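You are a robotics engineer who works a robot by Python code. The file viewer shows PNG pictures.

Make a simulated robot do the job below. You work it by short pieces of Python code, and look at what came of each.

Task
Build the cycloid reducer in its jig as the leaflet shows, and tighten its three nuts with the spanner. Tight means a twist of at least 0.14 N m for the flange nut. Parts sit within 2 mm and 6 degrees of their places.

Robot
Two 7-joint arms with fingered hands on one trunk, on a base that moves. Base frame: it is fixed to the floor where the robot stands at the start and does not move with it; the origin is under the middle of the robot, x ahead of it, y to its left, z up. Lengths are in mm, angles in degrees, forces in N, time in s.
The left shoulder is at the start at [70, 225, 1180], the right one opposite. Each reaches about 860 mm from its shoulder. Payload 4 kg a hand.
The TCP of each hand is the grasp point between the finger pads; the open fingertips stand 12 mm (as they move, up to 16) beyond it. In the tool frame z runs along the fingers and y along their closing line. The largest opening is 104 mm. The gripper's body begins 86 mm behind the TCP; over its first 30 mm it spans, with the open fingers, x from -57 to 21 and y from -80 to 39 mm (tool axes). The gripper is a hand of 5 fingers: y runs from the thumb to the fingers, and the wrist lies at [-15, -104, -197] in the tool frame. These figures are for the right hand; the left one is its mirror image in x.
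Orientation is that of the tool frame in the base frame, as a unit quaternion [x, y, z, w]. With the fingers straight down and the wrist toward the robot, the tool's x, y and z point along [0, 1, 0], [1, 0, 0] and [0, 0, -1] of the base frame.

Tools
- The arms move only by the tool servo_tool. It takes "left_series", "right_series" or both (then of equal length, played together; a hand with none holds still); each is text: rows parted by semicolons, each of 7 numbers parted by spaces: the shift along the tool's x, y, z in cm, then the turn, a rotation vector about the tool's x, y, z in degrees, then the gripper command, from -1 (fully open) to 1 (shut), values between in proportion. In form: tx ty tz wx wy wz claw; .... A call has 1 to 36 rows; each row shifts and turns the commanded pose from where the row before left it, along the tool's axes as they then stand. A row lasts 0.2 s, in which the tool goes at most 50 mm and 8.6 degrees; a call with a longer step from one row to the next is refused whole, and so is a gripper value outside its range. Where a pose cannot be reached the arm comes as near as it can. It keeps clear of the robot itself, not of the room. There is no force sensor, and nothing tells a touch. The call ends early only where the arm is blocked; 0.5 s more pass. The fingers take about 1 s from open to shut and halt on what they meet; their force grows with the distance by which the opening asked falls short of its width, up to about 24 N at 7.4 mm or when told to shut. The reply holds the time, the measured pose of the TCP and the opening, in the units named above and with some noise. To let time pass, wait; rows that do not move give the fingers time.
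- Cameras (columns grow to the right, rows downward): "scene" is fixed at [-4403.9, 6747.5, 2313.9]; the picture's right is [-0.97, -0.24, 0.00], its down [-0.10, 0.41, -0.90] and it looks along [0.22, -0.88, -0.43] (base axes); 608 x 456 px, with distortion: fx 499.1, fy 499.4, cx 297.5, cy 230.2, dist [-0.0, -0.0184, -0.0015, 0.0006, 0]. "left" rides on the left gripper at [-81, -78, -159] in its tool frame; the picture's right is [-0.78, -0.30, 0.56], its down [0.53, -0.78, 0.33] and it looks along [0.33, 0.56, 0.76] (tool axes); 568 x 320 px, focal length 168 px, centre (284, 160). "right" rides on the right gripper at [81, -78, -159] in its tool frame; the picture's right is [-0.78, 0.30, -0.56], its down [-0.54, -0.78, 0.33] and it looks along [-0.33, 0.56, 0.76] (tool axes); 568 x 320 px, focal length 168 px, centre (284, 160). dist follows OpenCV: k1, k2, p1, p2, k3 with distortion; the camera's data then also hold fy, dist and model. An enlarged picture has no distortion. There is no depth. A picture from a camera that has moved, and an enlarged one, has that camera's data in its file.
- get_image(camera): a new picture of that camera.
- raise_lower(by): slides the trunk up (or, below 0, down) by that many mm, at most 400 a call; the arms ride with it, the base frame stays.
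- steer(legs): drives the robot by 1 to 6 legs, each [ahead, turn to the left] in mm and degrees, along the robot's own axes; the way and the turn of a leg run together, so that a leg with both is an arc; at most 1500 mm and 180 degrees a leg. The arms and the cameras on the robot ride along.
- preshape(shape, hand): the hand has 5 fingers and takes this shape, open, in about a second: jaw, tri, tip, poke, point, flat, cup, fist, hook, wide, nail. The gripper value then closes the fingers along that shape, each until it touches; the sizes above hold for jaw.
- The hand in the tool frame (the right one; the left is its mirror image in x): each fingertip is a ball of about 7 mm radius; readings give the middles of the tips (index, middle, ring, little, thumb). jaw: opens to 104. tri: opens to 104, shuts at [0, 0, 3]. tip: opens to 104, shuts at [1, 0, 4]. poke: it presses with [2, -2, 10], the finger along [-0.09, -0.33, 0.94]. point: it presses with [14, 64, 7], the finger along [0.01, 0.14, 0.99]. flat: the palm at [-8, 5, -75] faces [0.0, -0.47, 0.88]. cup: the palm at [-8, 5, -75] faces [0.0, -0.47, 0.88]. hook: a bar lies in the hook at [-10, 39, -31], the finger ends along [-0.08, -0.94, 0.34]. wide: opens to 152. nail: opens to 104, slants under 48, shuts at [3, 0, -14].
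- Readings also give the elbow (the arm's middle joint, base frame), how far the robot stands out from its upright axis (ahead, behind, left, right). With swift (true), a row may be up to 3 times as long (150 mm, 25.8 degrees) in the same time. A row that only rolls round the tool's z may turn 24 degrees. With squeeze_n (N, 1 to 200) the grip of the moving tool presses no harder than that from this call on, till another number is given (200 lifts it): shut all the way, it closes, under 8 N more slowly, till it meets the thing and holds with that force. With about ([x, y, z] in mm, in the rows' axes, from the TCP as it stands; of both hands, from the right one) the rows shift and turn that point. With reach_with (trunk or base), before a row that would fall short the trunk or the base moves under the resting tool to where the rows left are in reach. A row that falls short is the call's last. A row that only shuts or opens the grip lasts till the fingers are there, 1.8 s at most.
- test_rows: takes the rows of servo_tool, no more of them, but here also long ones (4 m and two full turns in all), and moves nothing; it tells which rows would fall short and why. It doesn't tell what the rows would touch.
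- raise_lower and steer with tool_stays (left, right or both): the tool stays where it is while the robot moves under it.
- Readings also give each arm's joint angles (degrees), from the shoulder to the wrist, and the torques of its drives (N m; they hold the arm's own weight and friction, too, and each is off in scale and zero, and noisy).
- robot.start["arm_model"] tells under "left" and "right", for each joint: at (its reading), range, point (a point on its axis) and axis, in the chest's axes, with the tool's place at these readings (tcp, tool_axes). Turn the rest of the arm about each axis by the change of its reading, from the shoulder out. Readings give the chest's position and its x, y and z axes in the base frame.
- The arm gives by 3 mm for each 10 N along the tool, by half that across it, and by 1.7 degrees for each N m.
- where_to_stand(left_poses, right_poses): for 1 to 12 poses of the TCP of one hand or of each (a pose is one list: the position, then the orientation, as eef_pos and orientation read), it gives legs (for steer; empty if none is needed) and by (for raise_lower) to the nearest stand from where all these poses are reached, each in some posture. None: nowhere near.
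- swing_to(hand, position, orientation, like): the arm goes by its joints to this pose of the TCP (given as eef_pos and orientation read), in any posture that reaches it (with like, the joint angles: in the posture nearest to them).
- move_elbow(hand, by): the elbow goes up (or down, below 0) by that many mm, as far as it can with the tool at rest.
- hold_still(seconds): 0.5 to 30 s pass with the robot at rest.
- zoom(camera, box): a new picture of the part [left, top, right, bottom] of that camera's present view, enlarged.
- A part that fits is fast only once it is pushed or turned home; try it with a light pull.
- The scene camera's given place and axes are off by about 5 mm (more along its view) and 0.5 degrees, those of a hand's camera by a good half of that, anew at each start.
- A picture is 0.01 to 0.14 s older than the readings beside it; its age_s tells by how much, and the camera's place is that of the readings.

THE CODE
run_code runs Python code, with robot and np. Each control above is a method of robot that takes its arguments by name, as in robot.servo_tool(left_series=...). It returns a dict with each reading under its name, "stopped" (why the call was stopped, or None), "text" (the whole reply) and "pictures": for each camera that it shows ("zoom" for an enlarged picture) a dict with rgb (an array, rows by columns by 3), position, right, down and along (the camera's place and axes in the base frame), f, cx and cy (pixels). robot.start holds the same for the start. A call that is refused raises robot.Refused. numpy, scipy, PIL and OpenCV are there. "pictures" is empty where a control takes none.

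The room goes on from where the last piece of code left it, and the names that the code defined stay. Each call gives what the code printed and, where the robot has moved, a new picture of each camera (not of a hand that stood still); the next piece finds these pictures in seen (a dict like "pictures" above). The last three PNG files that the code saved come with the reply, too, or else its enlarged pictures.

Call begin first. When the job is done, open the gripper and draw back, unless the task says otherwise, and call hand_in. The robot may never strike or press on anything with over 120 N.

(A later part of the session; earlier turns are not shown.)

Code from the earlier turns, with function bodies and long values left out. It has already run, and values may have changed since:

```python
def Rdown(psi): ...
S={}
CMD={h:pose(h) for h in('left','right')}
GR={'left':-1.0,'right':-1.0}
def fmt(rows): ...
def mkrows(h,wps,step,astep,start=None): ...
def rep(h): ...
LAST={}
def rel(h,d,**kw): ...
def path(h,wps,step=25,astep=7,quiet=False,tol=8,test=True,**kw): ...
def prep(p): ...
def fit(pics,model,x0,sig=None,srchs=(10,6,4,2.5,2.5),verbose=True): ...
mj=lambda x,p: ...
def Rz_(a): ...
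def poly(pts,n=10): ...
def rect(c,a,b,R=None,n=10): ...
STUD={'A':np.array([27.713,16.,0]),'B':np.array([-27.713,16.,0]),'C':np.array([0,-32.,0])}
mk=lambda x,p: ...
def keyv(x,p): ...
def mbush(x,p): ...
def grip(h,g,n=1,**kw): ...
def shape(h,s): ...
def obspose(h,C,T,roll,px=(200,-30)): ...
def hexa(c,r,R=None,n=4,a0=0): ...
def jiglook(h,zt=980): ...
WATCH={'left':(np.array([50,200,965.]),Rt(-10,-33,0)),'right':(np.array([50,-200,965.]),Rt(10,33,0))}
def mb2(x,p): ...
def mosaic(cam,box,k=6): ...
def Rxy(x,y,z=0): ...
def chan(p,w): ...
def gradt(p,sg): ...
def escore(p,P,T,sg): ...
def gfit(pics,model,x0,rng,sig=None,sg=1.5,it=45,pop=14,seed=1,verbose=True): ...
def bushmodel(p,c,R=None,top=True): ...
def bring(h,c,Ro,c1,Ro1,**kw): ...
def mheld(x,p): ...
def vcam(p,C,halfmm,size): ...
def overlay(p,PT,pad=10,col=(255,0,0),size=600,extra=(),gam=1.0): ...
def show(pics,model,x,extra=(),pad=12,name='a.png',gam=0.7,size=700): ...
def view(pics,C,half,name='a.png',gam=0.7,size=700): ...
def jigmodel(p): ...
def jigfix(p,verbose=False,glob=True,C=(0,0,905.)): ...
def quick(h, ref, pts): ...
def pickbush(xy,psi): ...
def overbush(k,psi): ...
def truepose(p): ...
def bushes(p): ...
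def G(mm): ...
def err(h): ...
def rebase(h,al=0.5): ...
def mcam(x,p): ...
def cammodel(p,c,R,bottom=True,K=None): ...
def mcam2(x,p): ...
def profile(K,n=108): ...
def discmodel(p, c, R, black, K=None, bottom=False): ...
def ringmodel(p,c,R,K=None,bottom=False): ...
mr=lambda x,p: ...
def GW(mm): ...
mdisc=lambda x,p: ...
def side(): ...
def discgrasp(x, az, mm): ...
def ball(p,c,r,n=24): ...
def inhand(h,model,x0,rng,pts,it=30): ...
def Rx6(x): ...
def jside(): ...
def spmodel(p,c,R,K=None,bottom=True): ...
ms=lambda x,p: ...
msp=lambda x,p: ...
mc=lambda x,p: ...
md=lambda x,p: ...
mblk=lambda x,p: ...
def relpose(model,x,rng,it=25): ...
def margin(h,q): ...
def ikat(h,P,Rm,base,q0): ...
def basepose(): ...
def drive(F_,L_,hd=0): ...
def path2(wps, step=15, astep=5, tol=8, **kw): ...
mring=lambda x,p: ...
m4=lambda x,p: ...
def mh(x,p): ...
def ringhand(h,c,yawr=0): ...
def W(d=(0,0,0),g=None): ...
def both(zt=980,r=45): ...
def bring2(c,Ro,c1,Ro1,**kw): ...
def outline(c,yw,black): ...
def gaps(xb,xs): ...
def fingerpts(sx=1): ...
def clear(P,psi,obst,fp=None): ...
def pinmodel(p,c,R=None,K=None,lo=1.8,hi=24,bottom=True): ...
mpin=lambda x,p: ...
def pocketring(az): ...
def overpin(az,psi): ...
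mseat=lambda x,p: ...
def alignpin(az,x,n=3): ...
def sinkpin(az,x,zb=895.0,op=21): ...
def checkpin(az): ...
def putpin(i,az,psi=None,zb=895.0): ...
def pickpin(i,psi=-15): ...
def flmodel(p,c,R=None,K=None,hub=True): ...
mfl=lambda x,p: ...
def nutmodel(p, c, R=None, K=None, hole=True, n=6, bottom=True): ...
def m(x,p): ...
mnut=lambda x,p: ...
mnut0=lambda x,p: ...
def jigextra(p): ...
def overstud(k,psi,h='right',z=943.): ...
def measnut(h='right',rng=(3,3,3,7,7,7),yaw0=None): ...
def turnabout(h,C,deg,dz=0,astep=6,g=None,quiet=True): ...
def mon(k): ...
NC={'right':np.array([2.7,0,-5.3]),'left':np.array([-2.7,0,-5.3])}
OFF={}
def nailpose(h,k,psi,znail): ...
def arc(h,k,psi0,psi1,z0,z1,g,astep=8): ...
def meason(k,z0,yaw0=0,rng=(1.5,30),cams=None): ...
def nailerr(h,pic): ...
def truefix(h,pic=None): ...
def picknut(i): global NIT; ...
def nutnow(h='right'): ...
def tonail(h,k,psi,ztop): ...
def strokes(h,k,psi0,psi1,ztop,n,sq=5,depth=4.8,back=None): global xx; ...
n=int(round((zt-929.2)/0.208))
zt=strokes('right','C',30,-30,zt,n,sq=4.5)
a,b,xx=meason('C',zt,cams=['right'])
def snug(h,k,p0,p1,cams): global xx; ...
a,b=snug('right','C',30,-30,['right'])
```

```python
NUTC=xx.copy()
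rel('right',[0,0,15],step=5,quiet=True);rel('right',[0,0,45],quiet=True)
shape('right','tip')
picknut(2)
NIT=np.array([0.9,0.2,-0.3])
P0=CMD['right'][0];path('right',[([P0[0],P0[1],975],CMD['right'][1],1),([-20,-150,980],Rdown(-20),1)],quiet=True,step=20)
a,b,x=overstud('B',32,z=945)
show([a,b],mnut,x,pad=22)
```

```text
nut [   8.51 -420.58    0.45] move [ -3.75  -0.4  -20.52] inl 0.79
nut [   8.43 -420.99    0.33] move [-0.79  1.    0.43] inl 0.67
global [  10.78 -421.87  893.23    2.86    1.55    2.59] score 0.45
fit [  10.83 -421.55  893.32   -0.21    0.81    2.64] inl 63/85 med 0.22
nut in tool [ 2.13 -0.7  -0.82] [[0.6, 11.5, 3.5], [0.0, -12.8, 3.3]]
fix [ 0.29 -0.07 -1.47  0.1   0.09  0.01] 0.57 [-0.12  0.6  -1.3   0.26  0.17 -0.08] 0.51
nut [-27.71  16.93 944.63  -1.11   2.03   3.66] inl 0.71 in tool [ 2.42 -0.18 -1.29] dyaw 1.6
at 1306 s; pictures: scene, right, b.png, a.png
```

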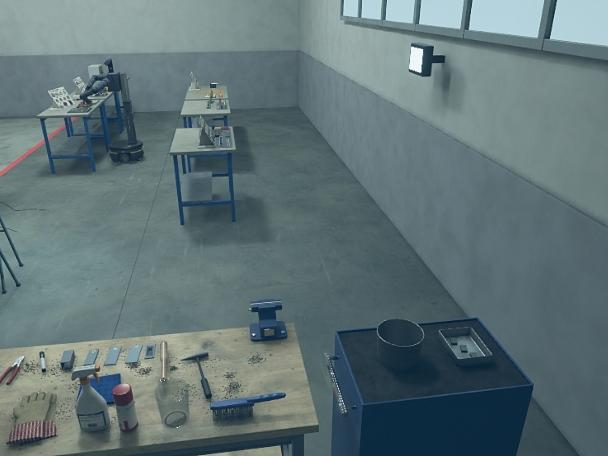

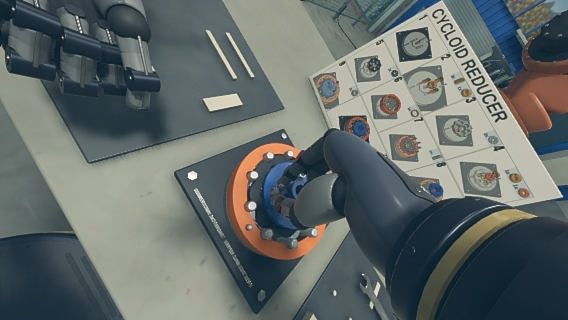

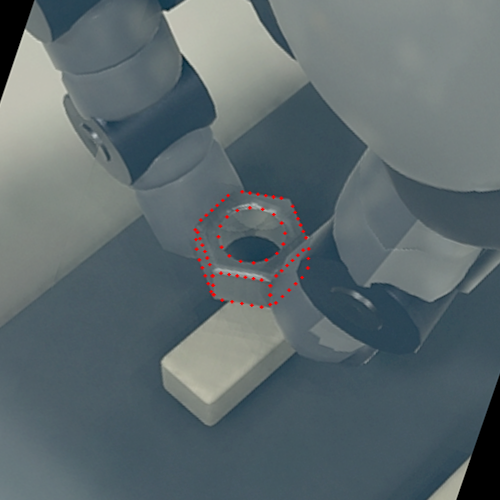

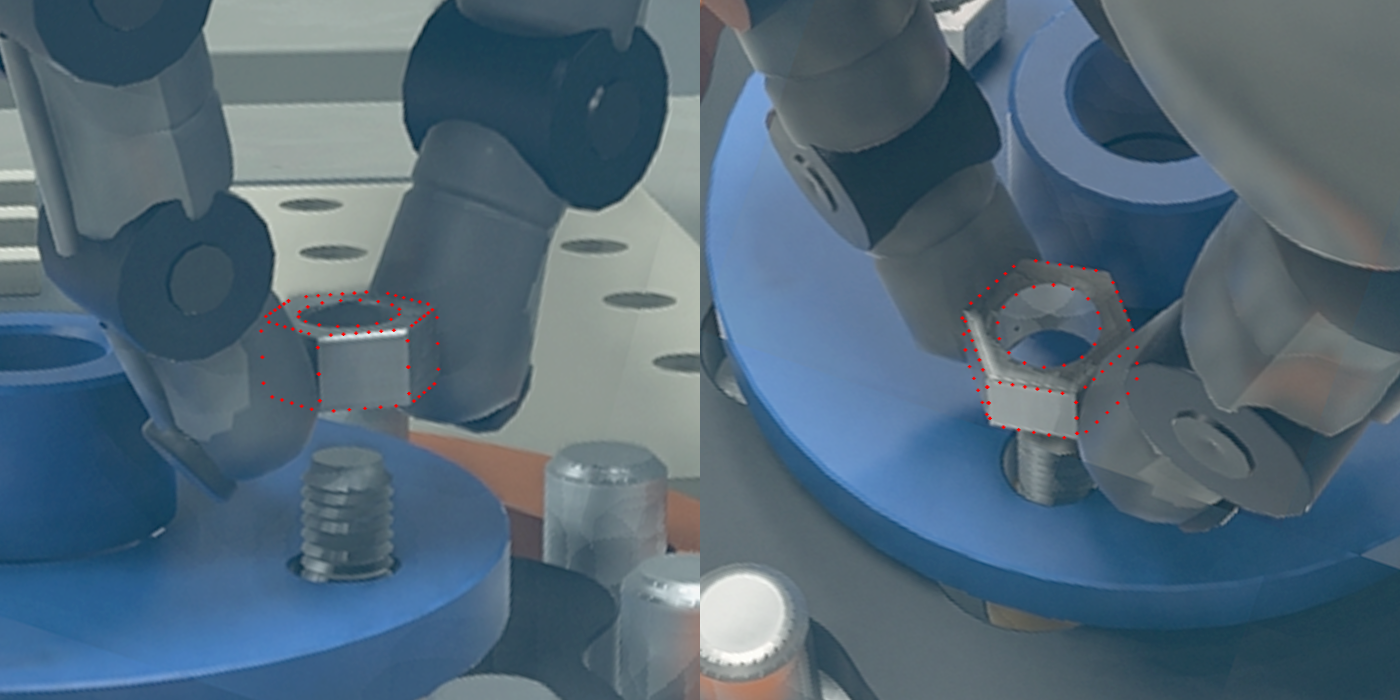

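```python
Pt,Rt_=truepose(b);NIT=Rt_.T@(x[:3]-Pt)
bring('right',x[:3],Rxy(x[3],x[4]),STUD['B']+[0,0,940.3],np.eye(3),step=2.5,astep=2,quiet=True)
for i in range(4):
    a,b,x=measnut(rng=(2,2,2,5,5,5));d=STUD['B'][:2]-x[:2]
    if np.linalg.norm(d)<0.6:break
    rel('right',[d[0],d[1],0],quiet=True)
Pt,Rt_=truepose(b);NIT=Rt_.T@(x[:3]-Pt)
rel('right',[d[0]*.7,d[1]*.7,934.8-Pt[2]],step=0.8)
a,b,x=measnut(rng=(2,2,2,6,6,6));print(truepose(b)[0])
show([a,b],mnut,x,pad=15)
```

```text
fix [ 0.29 -0.18 -1.55  0.09  0.08  0.01] 0.55 [0.15 0.12 0.07 0.31 0.11 0.01] 0.52
nut [-26.7   15.29 940.91   0.    -0.18   3.5 ] inl 0.69 in tool [ 2.43 -0.17 -1.33] dyaw 1.6
fix [ 0.29  0.03 -1.55  0.09  0.07  0.03] 0.57 [-0.39  0.49 -0.13  0.2  -0.04  0.02] 0.50
nut [-27.56  15.94 940.49  -0.24  -0.31   3.4 ] inl 0.66 in tool [ 2.46 -0.2  -1.37] dyaw 1.4
right P [-26.9  14.5 934.9] yaw 31.9 err [ 1.1 -0.1 -1. ] [-0.  -0.3 -0.1] open 11.2 q [84, 25, -107, 110, -142, 56, -108]
fix [ 0.31 -0.03 -1.51  0.1   0.07  0.01] 0.53 [ 1.5   0.26  0.47  0.24 -0.02  0.05] 0.49
nut [-27.49  16.75 936.42  -3.42   2.16   4.86] inl 0.45 in tool [ 2.58  0.06 -1.77] dyaw 2.9
[-26.11  14.56 934.66]
at 1308 s; pictures: scene, right, a.png
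```

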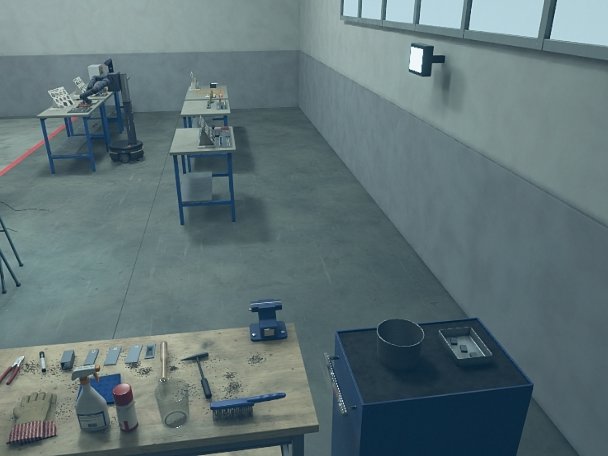

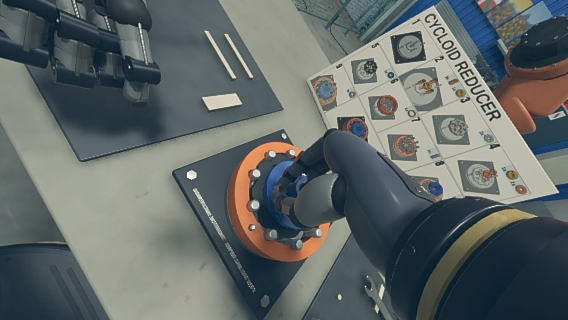

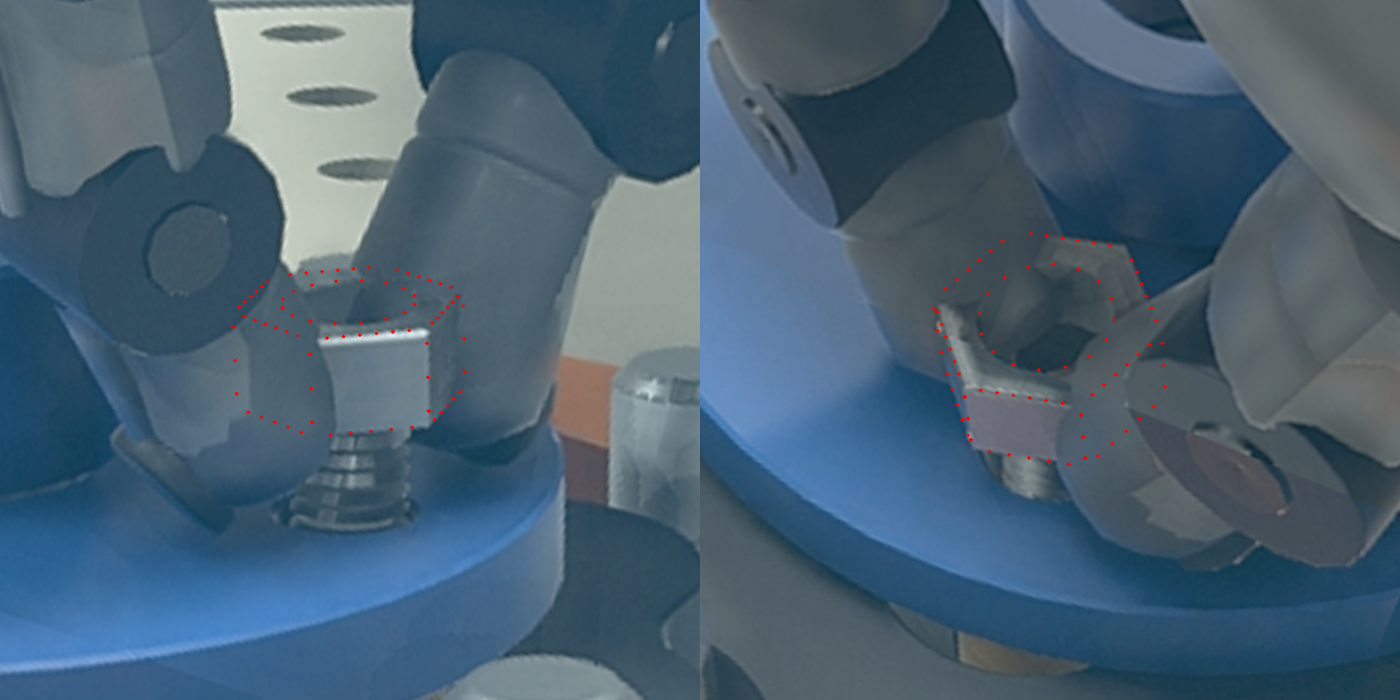

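```python
print(np.array(S['right_fingertips'])[[0,4]].tolist())
for mm in(5,9,13,17,21):grip('right',G(mm))
a,b=both(945,66)
x=gfit([a,b],mnut,[*STUD['B'][:2],934.5,0,0,0],[1.5,1.5,3,10,10,30],it=40)
xx=gfit([a,b],mon('B'),[934,0],[3,30],it=20)
show([a,b],mon('B'),xx,pad=15)
Pn,Rn=CMD['right']
for ps in(60,75,90,100):
    rows,_=mkrows('right',[(STUD['B']+[0,0,945],Rdown(ps),G(21))],25,7)
    print(ps,robot.test_rows(right_series=fmt(rows))['text'][:200])
```

```text
[[2.5, 9.1, 2.6], [1.6, -9.4, 0.8]]
fix [ 0.34 -0.09 -1.52  0.09  0.07  0.01] 0.56 [ 1.45  0.26  0.42  0.17 -0.07  0.03] 0.55
global [-27.61  15.76 933.44   0.9   -0.49   8.04] score 0.63
fit [-27.63  15.78 933.49   0.79   0.24   7.81] inl 150/170 med 0.17
global [933.57   7.77] score 0.62
fit [933.6    7.73] inl 141/170 med 0.51
60 every row is in reach
right fingertips at the last pose, as now bent (base frame): [[621.0, 101.0, 940.0], [628.0, 79.0, 991.0], [644.0, 73.0, 999.0], [656.0, 71.0, 1006.0], [618.0, 64.0, 941.0]]
75 every row is in reach
right fingertips at the last pose, as now bent (base frame): [[617.0, 101.0, 940.0], [628.0, 81.0, 991.0], [646.0, 79.0, 999.0], [658.0, 80.0, 1006.0], [623.0, 64.0, 941.0]]
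90 right hand would fall short: row 9 (row 9: joint 3, 5 at its end (1 is at the shoulder); short by 2.0 mm and 7.0 degrees; another posture of the arm reaches the last pose; with reach_with the robot lo
100 right hand would fall short: row 9, 10 (row 9: joint 3, 5 at its end (1 is at the shoulder); short by 3.0 mm and 7.0 degrees; another posture of the arm reaches the last pose; with reach_with the robo
at 1312 s; pictures: scene, right, a.png
```

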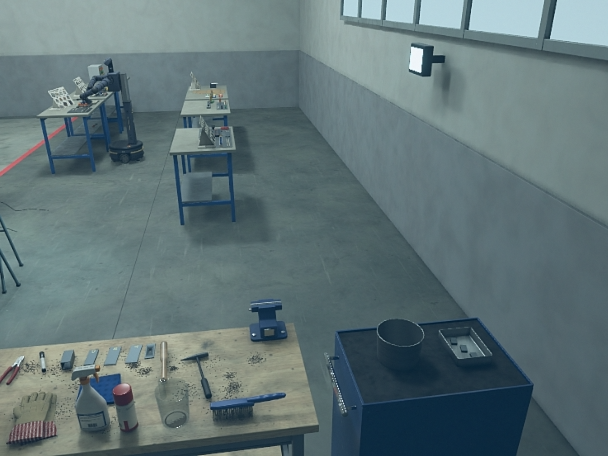

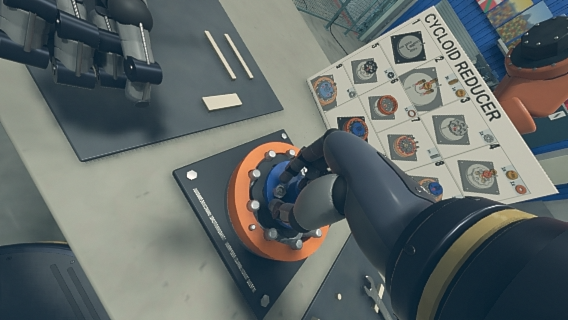

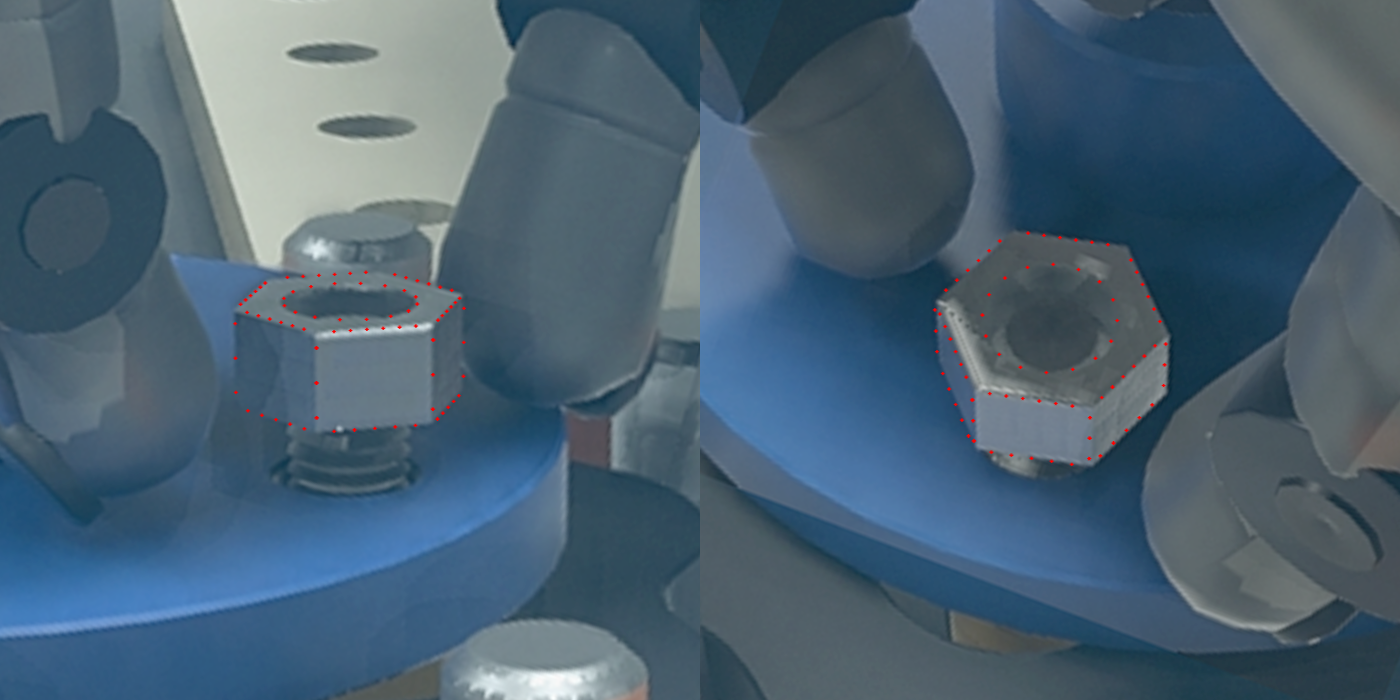

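```python
rel('right',[0,0,12],step=4,quiet=True);rel('right',[0,0,45],quiet=True)
path('right',[([-30,-170,1010],Rdown(-40),GR['right'])],quiet=True)
shape('right','fist')
Pw,Rw=WATCH['right']
path('right',[(Pw+[0,-90,60],Rw,GR['right']),(Pw+[0,-25,0],Rw,GR['right'])])
Pw,Rw=WATCH['left']
path('left',[(Pw+[0,90,60],Rw,GR['left'])],quiet=True)
shape('left','nail')
path('left',[([-40,130,1010],Rdown(-90),G(22)),([-27.7,16,975],Rdown(-90),G(22))])
for p1 in(-150,-160):
    rows,_=mkrows('left',[(STUD['B']+[0,0,920],Rdown(-85),G(21)),(STUD['B']+[0,0,920],Rdown(p1),G(21))],25,7)
    print(p1,robot.test_rows(left_series=fmt(rows))['text'][:200])
print(np.array(S['left_fingertips']))
```

```text
right P [-124.4 -134.9  962.1] yaw -179.4 err [ 0.4  0.7 -0.5] [ 0.1 -0.1  0. ] open 0.3 q [55, 62, -81, 102, -49, 64, -73]
Traceback (most recent call last):
  File "code153", line 9, in <module>
    path('left',[([-40,130,1010],Rdown(-90),G(22)),([-27.7,16,975],Rdown(-90),G(22))])
    ~~~~^^^^^^^^^^^^^^^^^^^^^^^^^^^^^^^^^^^^^^^^^^^^^^^^^^^^^^^^^^^^^^^^^^^^^^^^^^^^^^
  File "code14", line 9, in path
    raise RuntimeError('reach: '+t['text'][:400])
RuntimeError: reach: left hand would fall short: row 12, 13, 14, 15, 16, 17, 18, 19, 20, 21, 22, 23, 24, 25 (row 12: joint 3, 7 at its end (1 is at the shoulder); short by 2.0 mm and 4.0 degrees; another posture of the arm reaches the last pose; with reach_with the robot looks for a place from which the rows are in reach)
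left fingertips at the last pose, as now bent (base frame): [[638.0, 35.0, 969.0], [626.0, 89.0,
at 1324 s; pictures: scene, right, left
```

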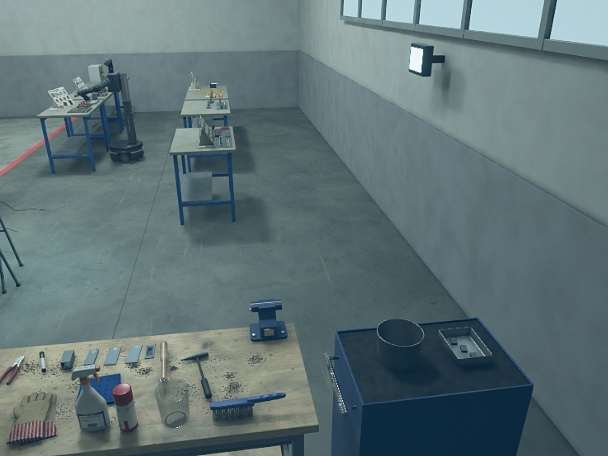

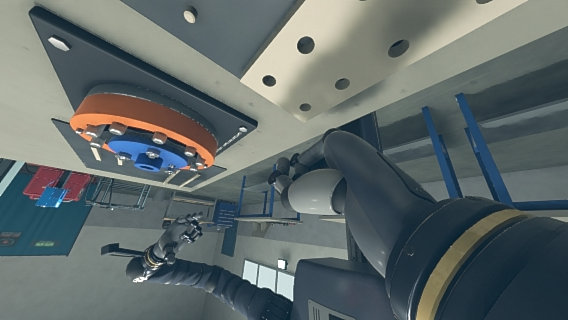

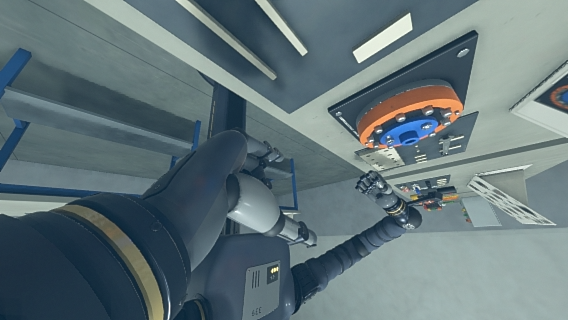

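```python
rep('left')
def tst(h,wps,step=25,astep=7):
    rows,_=mkrows(h,[(P,Rm,GR[h]) for P,Rm in wps],step,astep)
    if len(rows)>36:rows,_=mkrows(h,[(P,Rm,GR[h]) for P,Rm in wps],120,20)
    t=robot.test_rows(**{h+'_series':fmt(rows)})['text'];return len(rows),t[:t.find('\n')][:220]
B0=STUD['B']
print(tst('left',[([20,264.7,1010],Rdown(-60)),(B0+[0,0,975],Rdown(-60)),(B0+[0,0,925],Rdown(-90)),(B0+[0,0,925],Rdown(-150))]))
print(tst('left',[([20,264.7,1010],Rdown(-60)),(B0+[0,0,975],Rdown(0)),(B0+[0,0,925],Rdown(30)),(B0+[0,0,925],Rdown(90))]))
print(tst('left',[([0,240,1010],Rdown(-30)),(B0+[0,0,975],Rdown(30)),(B0+[0,0,925],Rdown(30)),(B0+[0,0,925],Rdown(90))]))
```

```text
left P [-123.2  207.2 1026.6] yaw -179.8 err [ 0.3  0.2 -0.5] [0.1 0.1 0. ] open 95.0 q [61, 74, -78, 102, 138, -76, 104]
(17, 'every row is in reach')
(17, 'every row is in reach')
(15, 'every row is in reach')
at 1325 s; pictures: scene, left
```

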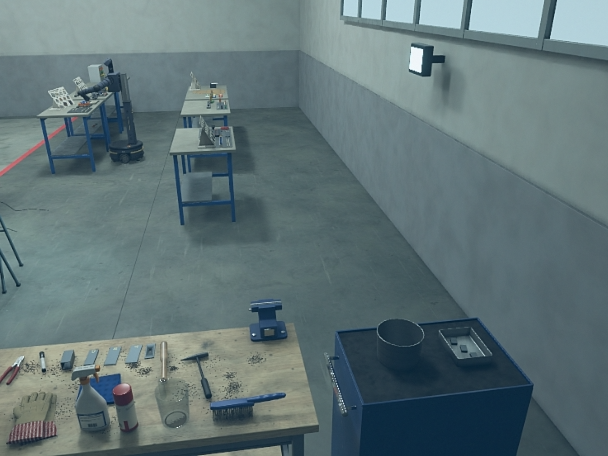

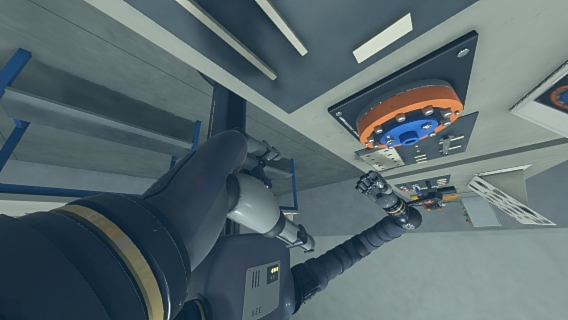

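```python
path('left',[([20,264.7,1010],Rdown(-60),G(22)),(B0+[0,0,980],Rdown(-60),G(22))])
P,Rm=nailpose('left','B',-86,933.55-4.8)
path('left',[(P+[0,0,40],Rm,G(22)),(P+[0,0,12],Rm,G(22))],step=8);print(truefix('left')[1]);print(np.array(S['left_fingertips'])[[0,4]].tolist())
path('left',[(P,Rm,G(22))],step=3)
a,b=both(950,66);Pt,Rt_=truepose(a);print('nail centre',Pt+Rt_@NC['left'])
view([a,b],STUD['B']+[0,0,931],30,size=700)
```

```text
left P [-28.3  15.2 978.4] yaw -60.1 err [-0.6 -0.8 -1.6] [ 0.2  0.1 -0.1] open 22.6 q [67, 36, -75, 109, 66, -61, 12]
left P [-25.1  15.4 935.8] yaw -85.8 err [-0.1 -0.8  0.3] [-0.1  0.   0.2] open 22.6 q [64, 33, -75, 96, 86, -59, -30]
[ 0.63 -0.61  0.07]
[[-2.7, 17.7, -14.5], [-1.7, -19.2, -16.1]]
left P [-26.7  15.9 923.8] yaw -86.4 err [-1.7 -0.2  0.3] [ 0.   0.1 -0.4] open 22.6 q [64, 32, -77, 95, 86, -58, -31]
fix [ 0.31  0.27 -0.21  0.09  0.08 -0.08] 0.46 [-0.05 -0.03 -1.2  -0.06 -0.02 -0.02] 0.61
nail centre [-28.24  15.16 929.33]
at 1336 s; pictures: scene, left, a.png
```

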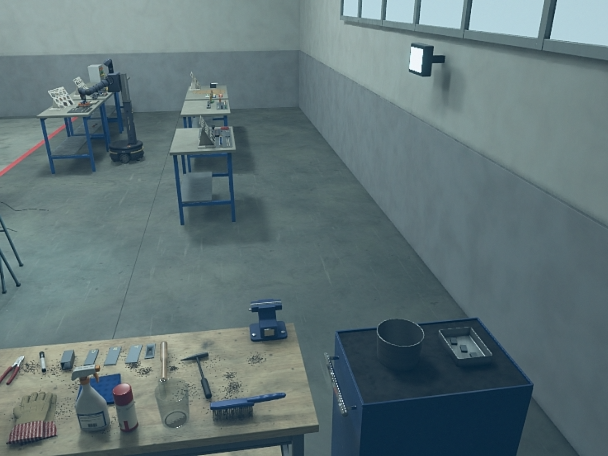

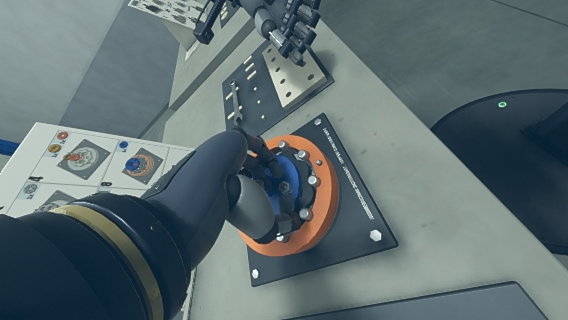

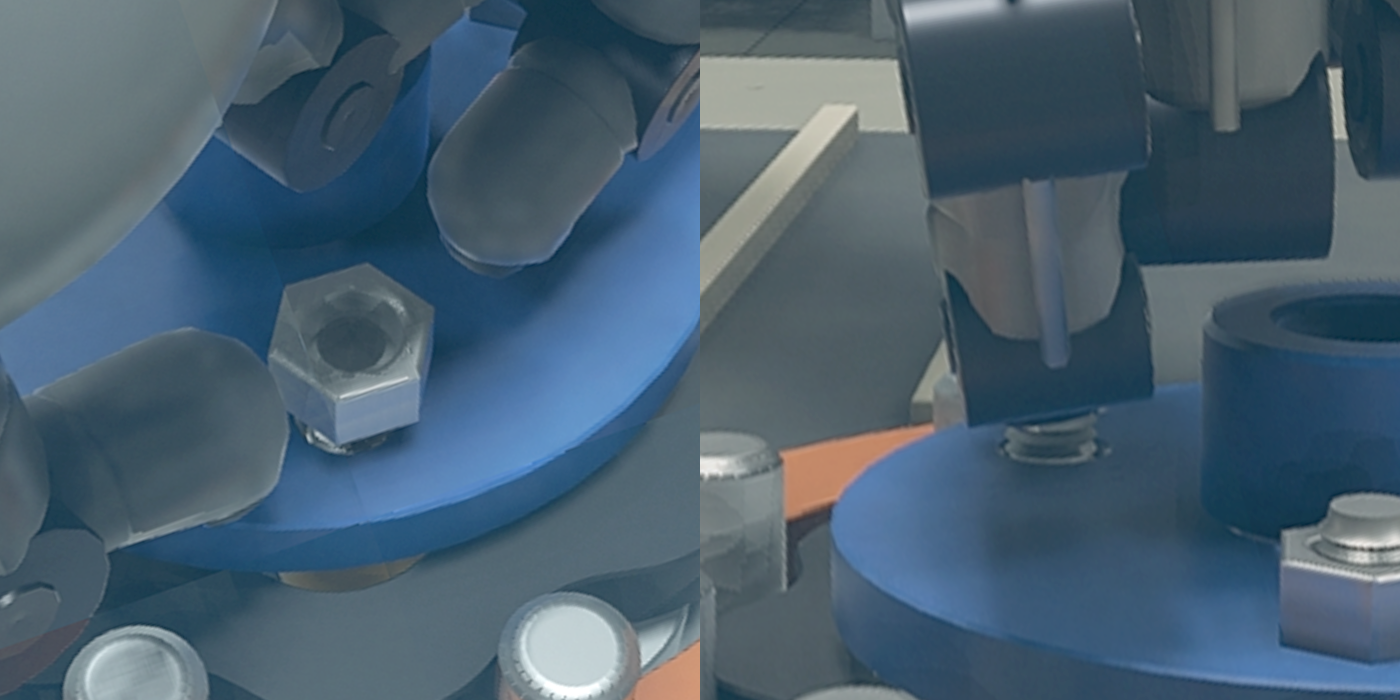

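```python
zt=strokes('left','B',-86,-146,933.55,4);print(zt)
a,b,xx=meason('B',zt,cams=['left'])
show([a],mon('B'),xx,pad=15,size=600)
```

```text
nut not where expected [933.92   8.79] 933.55 0.7647058823529411
933.9153279295268
fix [ 0.28  0.31 -0.11  0.18  0.11 -0.05] 0.46 [-0.05 -0.02 -1.18 -0.05 -0.03 -0.04] 0.61
nut B top 934.04 yaw 9.1 inl 0.74
at 1336 s; pictures: a.png
```

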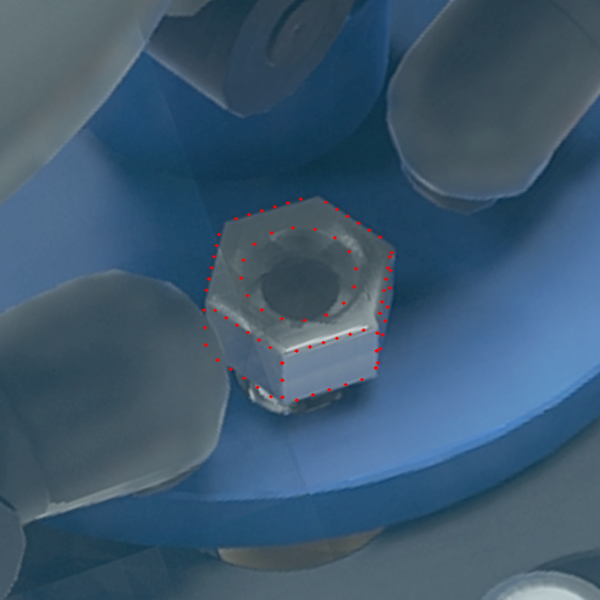

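```python
zt=strokes('left','B',-86,-146,933.75,1)
a,b,xx=meason('B',zt,cams=['left'])
zt=strokes('left','B',-86,-146,xx[0],3);print(zt)
a,b,xx=meason('B',zt,cams=['left'])
show([a],mon('B'),xx,pad=15,size=600)
```

```text
before: top 933.89 yaw 8.8 inl 0.78 drift [-0.  0.  0.]  open 9.2/8.9 e[-0.  -0.5  1.9 -0. ]
fix [ 0.21  0.71  0.85  0.12 -0.03 -0.2 ] 0.45 [-0.18  0.11 -1.05 -0.03 -0.03 -0.02] 0.61
nut B top 933.71 yaw 8.6 inl 0.79
before: top 933.70 yaw 8.4 inl 0.82 drift [0.2 0.1 0. ]  open 8.6/8.0 e[ 0.8 -0.7  1.   0.1]
before: top 933.46 yaw 9.5 inl 0.80 drift [0.9 0.  0.2]  open 8.8/8.9 e[-1.3 -0.5  0.8  0.1]
before: top 933.26 yaw 10.1 inl 0.76 drift [ 0.1 -0.6 -0.1]  open 8.7/8.6 e[1.  0.7 1.7 0.2]
933.0878624844919
fix [-0.25 -0.25 -0.57  0.24  0.2  -0.09] 0.45 [-0.42  0.08 -0.4  -0.08  0.01  0.08] 0.62
nut B top 933.06 yaw 11.1 inl 0.82
at 1366 s; pictures: scene, a.png
```

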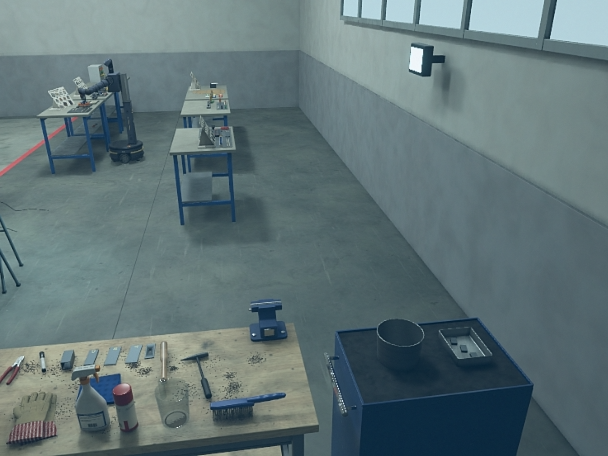

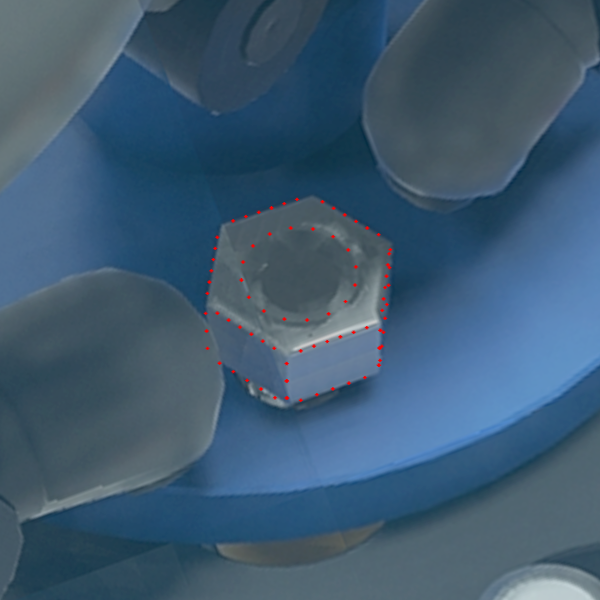

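```python
zt=strokes('left','B',-86,-146,xx[0],9,depth=5.0);print(zt)
view([truefix('left')[0]],STUD['B']+[0,0,928],25,size=500)
```

```text
before: top 933.06 yaw 11.3 inl 0.81 drift [0.3 0.2 0.6]  open 8.5/8.4 e[-0.8 -0.8  0.2  0.2]
before: top 932.82 yaw 10.5 inl 0.82 drift [ 0.6 -0.3 -0.4]  open 8.0/7.8 e[-1.9 -1.8  2.4 -0.1]
before: top 932.72 yaw 9.7 inl 0.86 drift [-0.1  0.   1.5]  open 8.1/8.1 e[-1.2 -1.1 -0.7  0.1]
before: top 932.43 yaw 10.4 inl 0.75 drift [ 0.1 -0.8 -0.7]  open 9.2/9.2 e[-0.8 -1.2  0.8  0.2]
before: top 932.28 yaw 10.2 inl 0.84 drift [ 0.6  0.  -0.1]  open 8.6/7.9 e[ 0.8 -0.7  1.1 -0.4]
before: top 932.13 yaw 10.4 inl 0.73 drift [ 0.  -0.6  0.7]  open 9.6/9.6 e[0.3 0.4 0.9 0.1]
before: top 931.87 yaw 10.8 inl 0.81 drift [1.1 0.  0.5]  open 10.7/10.2 e[-0.3  1.1  1.3 -0.4]
before: top 931.74 yaw 11.5 inl 0.85 drift [-0.2  0.6  0.4]  open 9.5/8.1 e[-0.3 -2.1  0.9  0.2]
before: top 931.42 yaw 11.5 inl 0.85 drift [ 1.2 -1.2 -0.5]  open 10.6/9.9 e[-0.1  1.   0.7 -0. ]
931.189660032098
at 1433 s; pictures: scene, a.png
```

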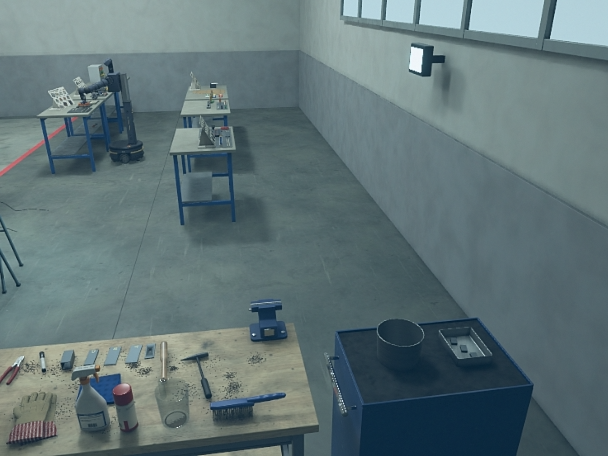

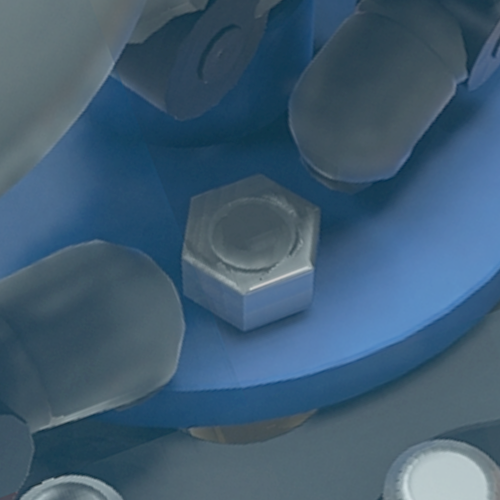

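```python
n=int(round((zt-929.55)/0.208));print(n)
zt=strokes('left','B',-86,-146,zt,n,sq=4.5,depth=5.0);print(zt)
a,b,xx=meason('B',zt,cams=['left'])
show([a,b],mon('B'),xx,pad=25,size=600)
```

```text
8
before: top 931.18 yaw 11.6 inl 0.86 drift [-0.  -0.   0.1]  open 8.8/8.7 e[-0.7 -0.2  2.   0.4]
before: top 931.04 yaw 11.5 inl 0.85 drift [-1.  -0.5  0.6]  open 8.7/8.7 e[-1.4  0.8  1.4  0.2]
before: top 930.69 yaw 10.3 inl 0.81 drift [ 1.6 -0.7  0.5]  open 10.8/10.5 e[-0.5  0.2  1.2  0.1]
before: top 930.55 yaw 11.0 inl 0.80 drift [-0.3 -0.3  0.5]  open 11.7/10.7 e[-0.  -0.1  1.1 -0. ]
before: top 930.33 yaw 12.5 inl 0.81 drift [ 0.2 -0.2  0.3]  open 10.7/10.0 e[ 0.5 -0.5  0.7 -0. ]
before: top 930.06 yaw 10.8 inl 0.72 drift [0.8 0.  0.1]  open 9.9/9.6 e[-0.5 -0.1  1.6  0.3]
before: top 929.85 yaw 10.5 inl 0.71 drift [-0.1 -0.3  0.6]  open 10.8/9.9 e[-0.  -0.5  1.2 -0.1]
before: top 929.66 yaw 11.1 inl 0.80 drift [ 1.1  0.  -0.8]  open 11.2/11.1 e[-0.2 -0.9 -1.   0.3]
929.522993365431
fix [ 0.53  0.32 -1.68  0.02  0.   -0.07] 0.45 [-0.33 -0.06 -0.53 -0.05  0.04  0.1 ] 0.62
nut B top 929.51 yaw -18.3 inl 0.76
at 1492 s; pictures: scene, a.png
```

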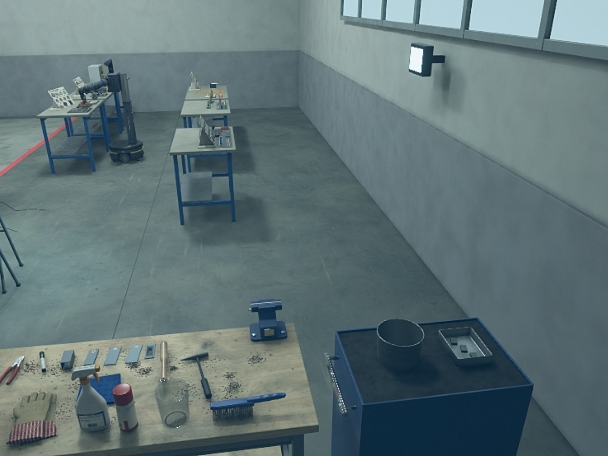

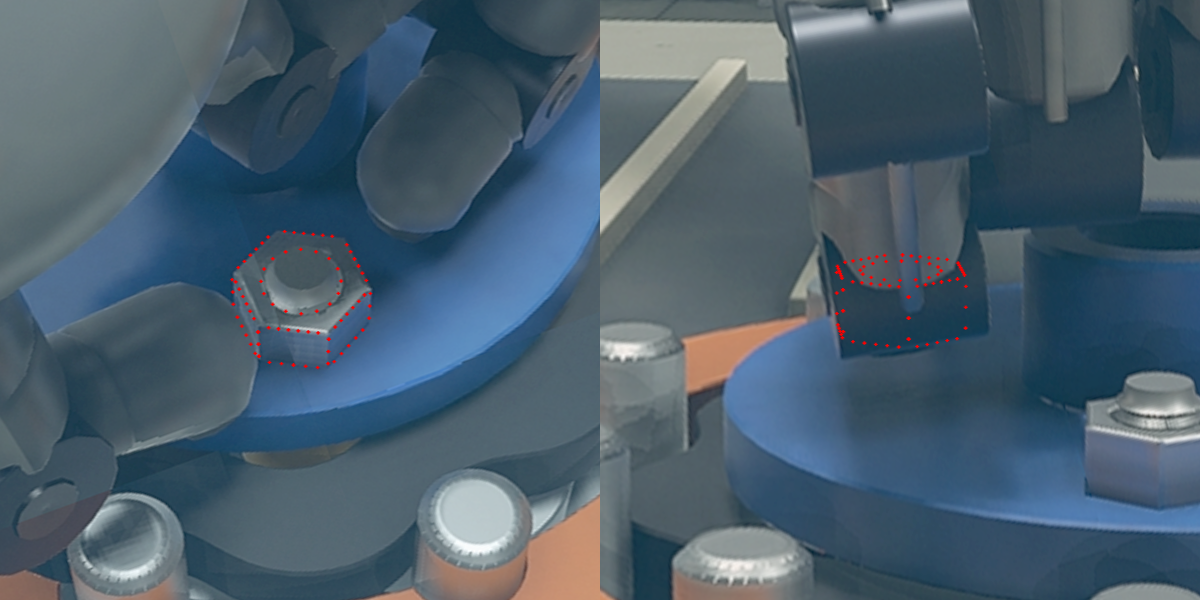

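```python
rel('left',[0,0,22],step=5)
a,b=both(945,66)
mfree=lambda x,p:nutmodel(p,x[:3],Rz_(x[3]))
for k,y in(('B',-18),('C',31),('A',12)):
    x=gfit([a,b],mfree,[*STUD[k][:2],929,y],[1,1,1.2,12],it=25,verbose=False);print(k,x.round(2),'%.2f'%LAST['inl'])
    if k=='B':xB=x
show([a,b],mfree,xB,pad=15)
```

```text
left P [-25.4  16.9 942.2] yaw -85.2 err [-0.4  0.7  1. ] [ 0.1 -0.1  0.8] open 21.0 q [78, 34, -93, 97, 96, -48, -29]
fix [1.64 0.82 0.08 0.04 0.1  0.05] 0.46 [-0.33 -0.15 -0.51 -0.04  0.03  0.1 ] 0.65
B [-27.62  15.74 929.26 -19.71] 0.69
C [ -0.06 -32.15 928.82  30.88] 0.53
A [ 27.8   17.05 928.46  11.18] 0.38
at 1494 s; pictures: scene, left, a.png
```

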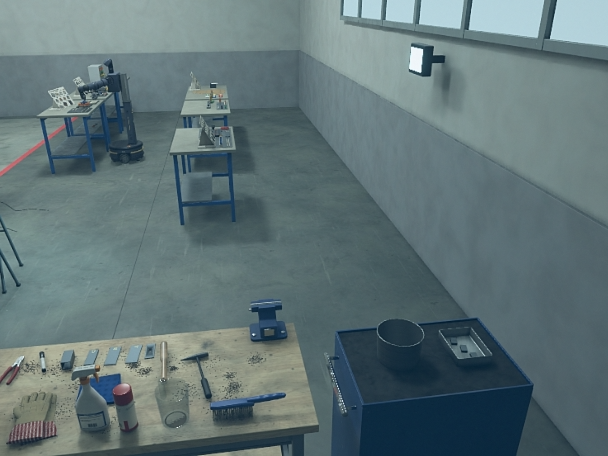

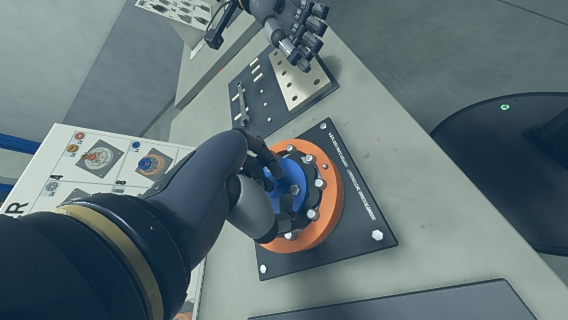

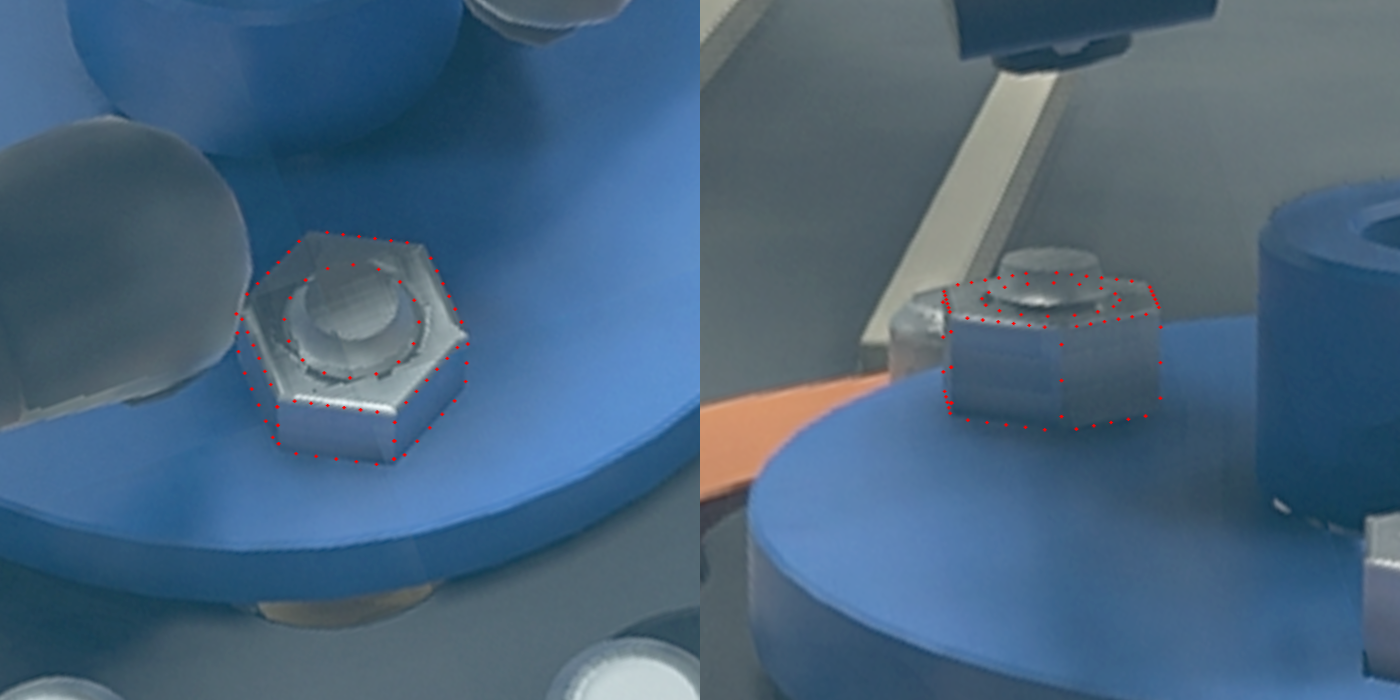

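```python
STUD0={k:v.copy() for k,v in STUD.items()}
OFF[('left','B')]=np.array([0.0,-0.2,0.2])
P,Rm=nailpose('left','B',-110,929.3-4.8)
path('left',[(P+[0,0,12],Rm,G(22))],quiet=True);truefix('left');path('left',[(P,Rm,G(22))],step=3,quiet=True)
zt=strokes('left','B',-110,-146,929.5,1,sq=4.5,depth=5.0,back=-86)
a,b,xx=meason('B',zt,yaw0=10,cams=['left'])
a,b=snug('left','B',-86,-146,['left'])
show([a],mon('B'),xx,pad=15,size=600)
```

```text
before: top 929.56 yaw -19.4 inl 0.79 drift [-0.4  0.5  0. ]  open 8.3/8.6 e[ 1.  -0.8  0.3 -0.1]
fix [ 0.1   0.07  0.21 -0.11 -0.12 -0.14] 0.47 [-0.46  0.06 -0.48 -0.04  0.    0.08] 0.60
nut B top 929.43 yaw 9.9 inl 0.79
before: top 929.41 yaw 9.9 inl 0.82 drift [ 0.5 -0.4 -0.3]  open 9.4/9.4 e[-0.2 -0.6  0.4  0.1]
fix [-0.36 -0.15 -1.22  0.06 -0.12 -0.34] 0.45 [-0.43  0.03 -0.46 -0.04  0.    0.09] 0.60
nut B top 929.26 yaw 11.3 inl 0.78
before: top 929.23 yaw 11.0 inl 0.80 drift [ 0.6 -0.2  1. ]  open 9.9/9.9 e[-0.8 -0.6  0.2 -0. ]
fix [-1.07  0.62  0.14  0.21  0.14  0.02] 0.45 [-0.38 -0.02 -0.45 -0.08  0.01  0.08] 0.61
nut B top 929.27 yaw 13.1 inl 0.78
at 1518 s; pictures: scene, left, a.png
```

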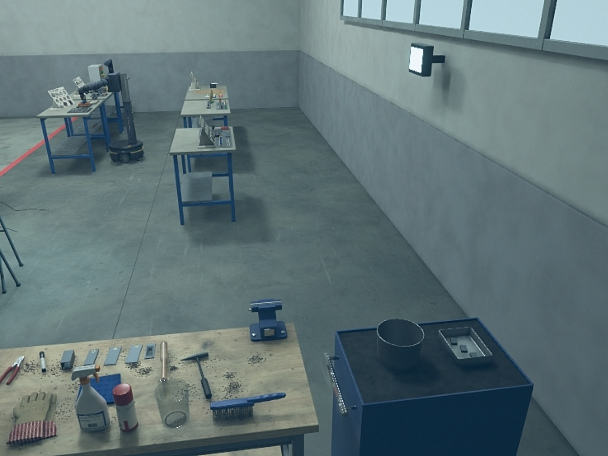

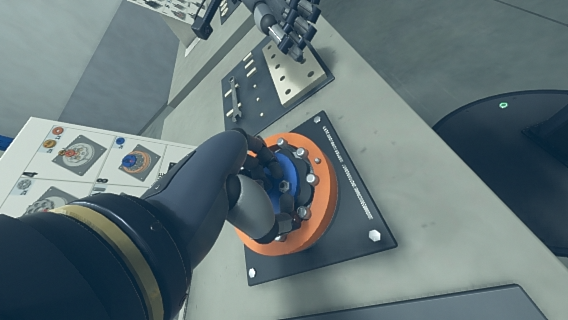

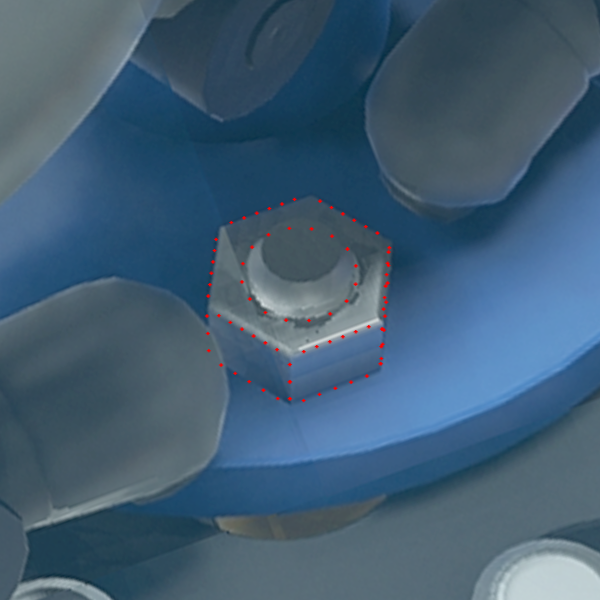

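```python
xx[0]=929.1
zt=strokes('left','B',-86,-146,xx[0],1,sq=3.5)
a,b,xx=meason('B',929.05,yaw0=20,cams=['left'])
rel('left',[0,0,22],step=5,quiet=True)
a,b=both(945,66)
x=gfit([a,b],mfree,[*STUD['B'][:2],929,xx[1]],[1,1,1.2,12],it=25,verbose=False);print(x.round(2),'%.2f'%LAST['inl']);xB=x
show([a,b],mfree,xB,pad=15)
```

```text
before: top 929.30 yaw 13.0 inl 0.73 drift [ 0.1  0.1 -0.3]  open 9.1/9.4 e[-0.4  0.5  0.8 -0.3]
fix [ 0.08 -0.79 -0.14  0.02 -0.04 -0.38] 0.46 [-0.32 -0.07 -0.65 -0.06  0.03  0.08] 0.61
nut B top 928.85 yaw 21.7 inl 0.81
fix [-1.07  0.89 -1.74  0.13  0.08  0.07] 0.47 [-0.26 -0.04 -0.55 -0.05  0.02  0.08] 0.64
[-27.63  15.8  928.64  21.57] 0.80
at 1527 s; pictures: scene, left, a.png
```

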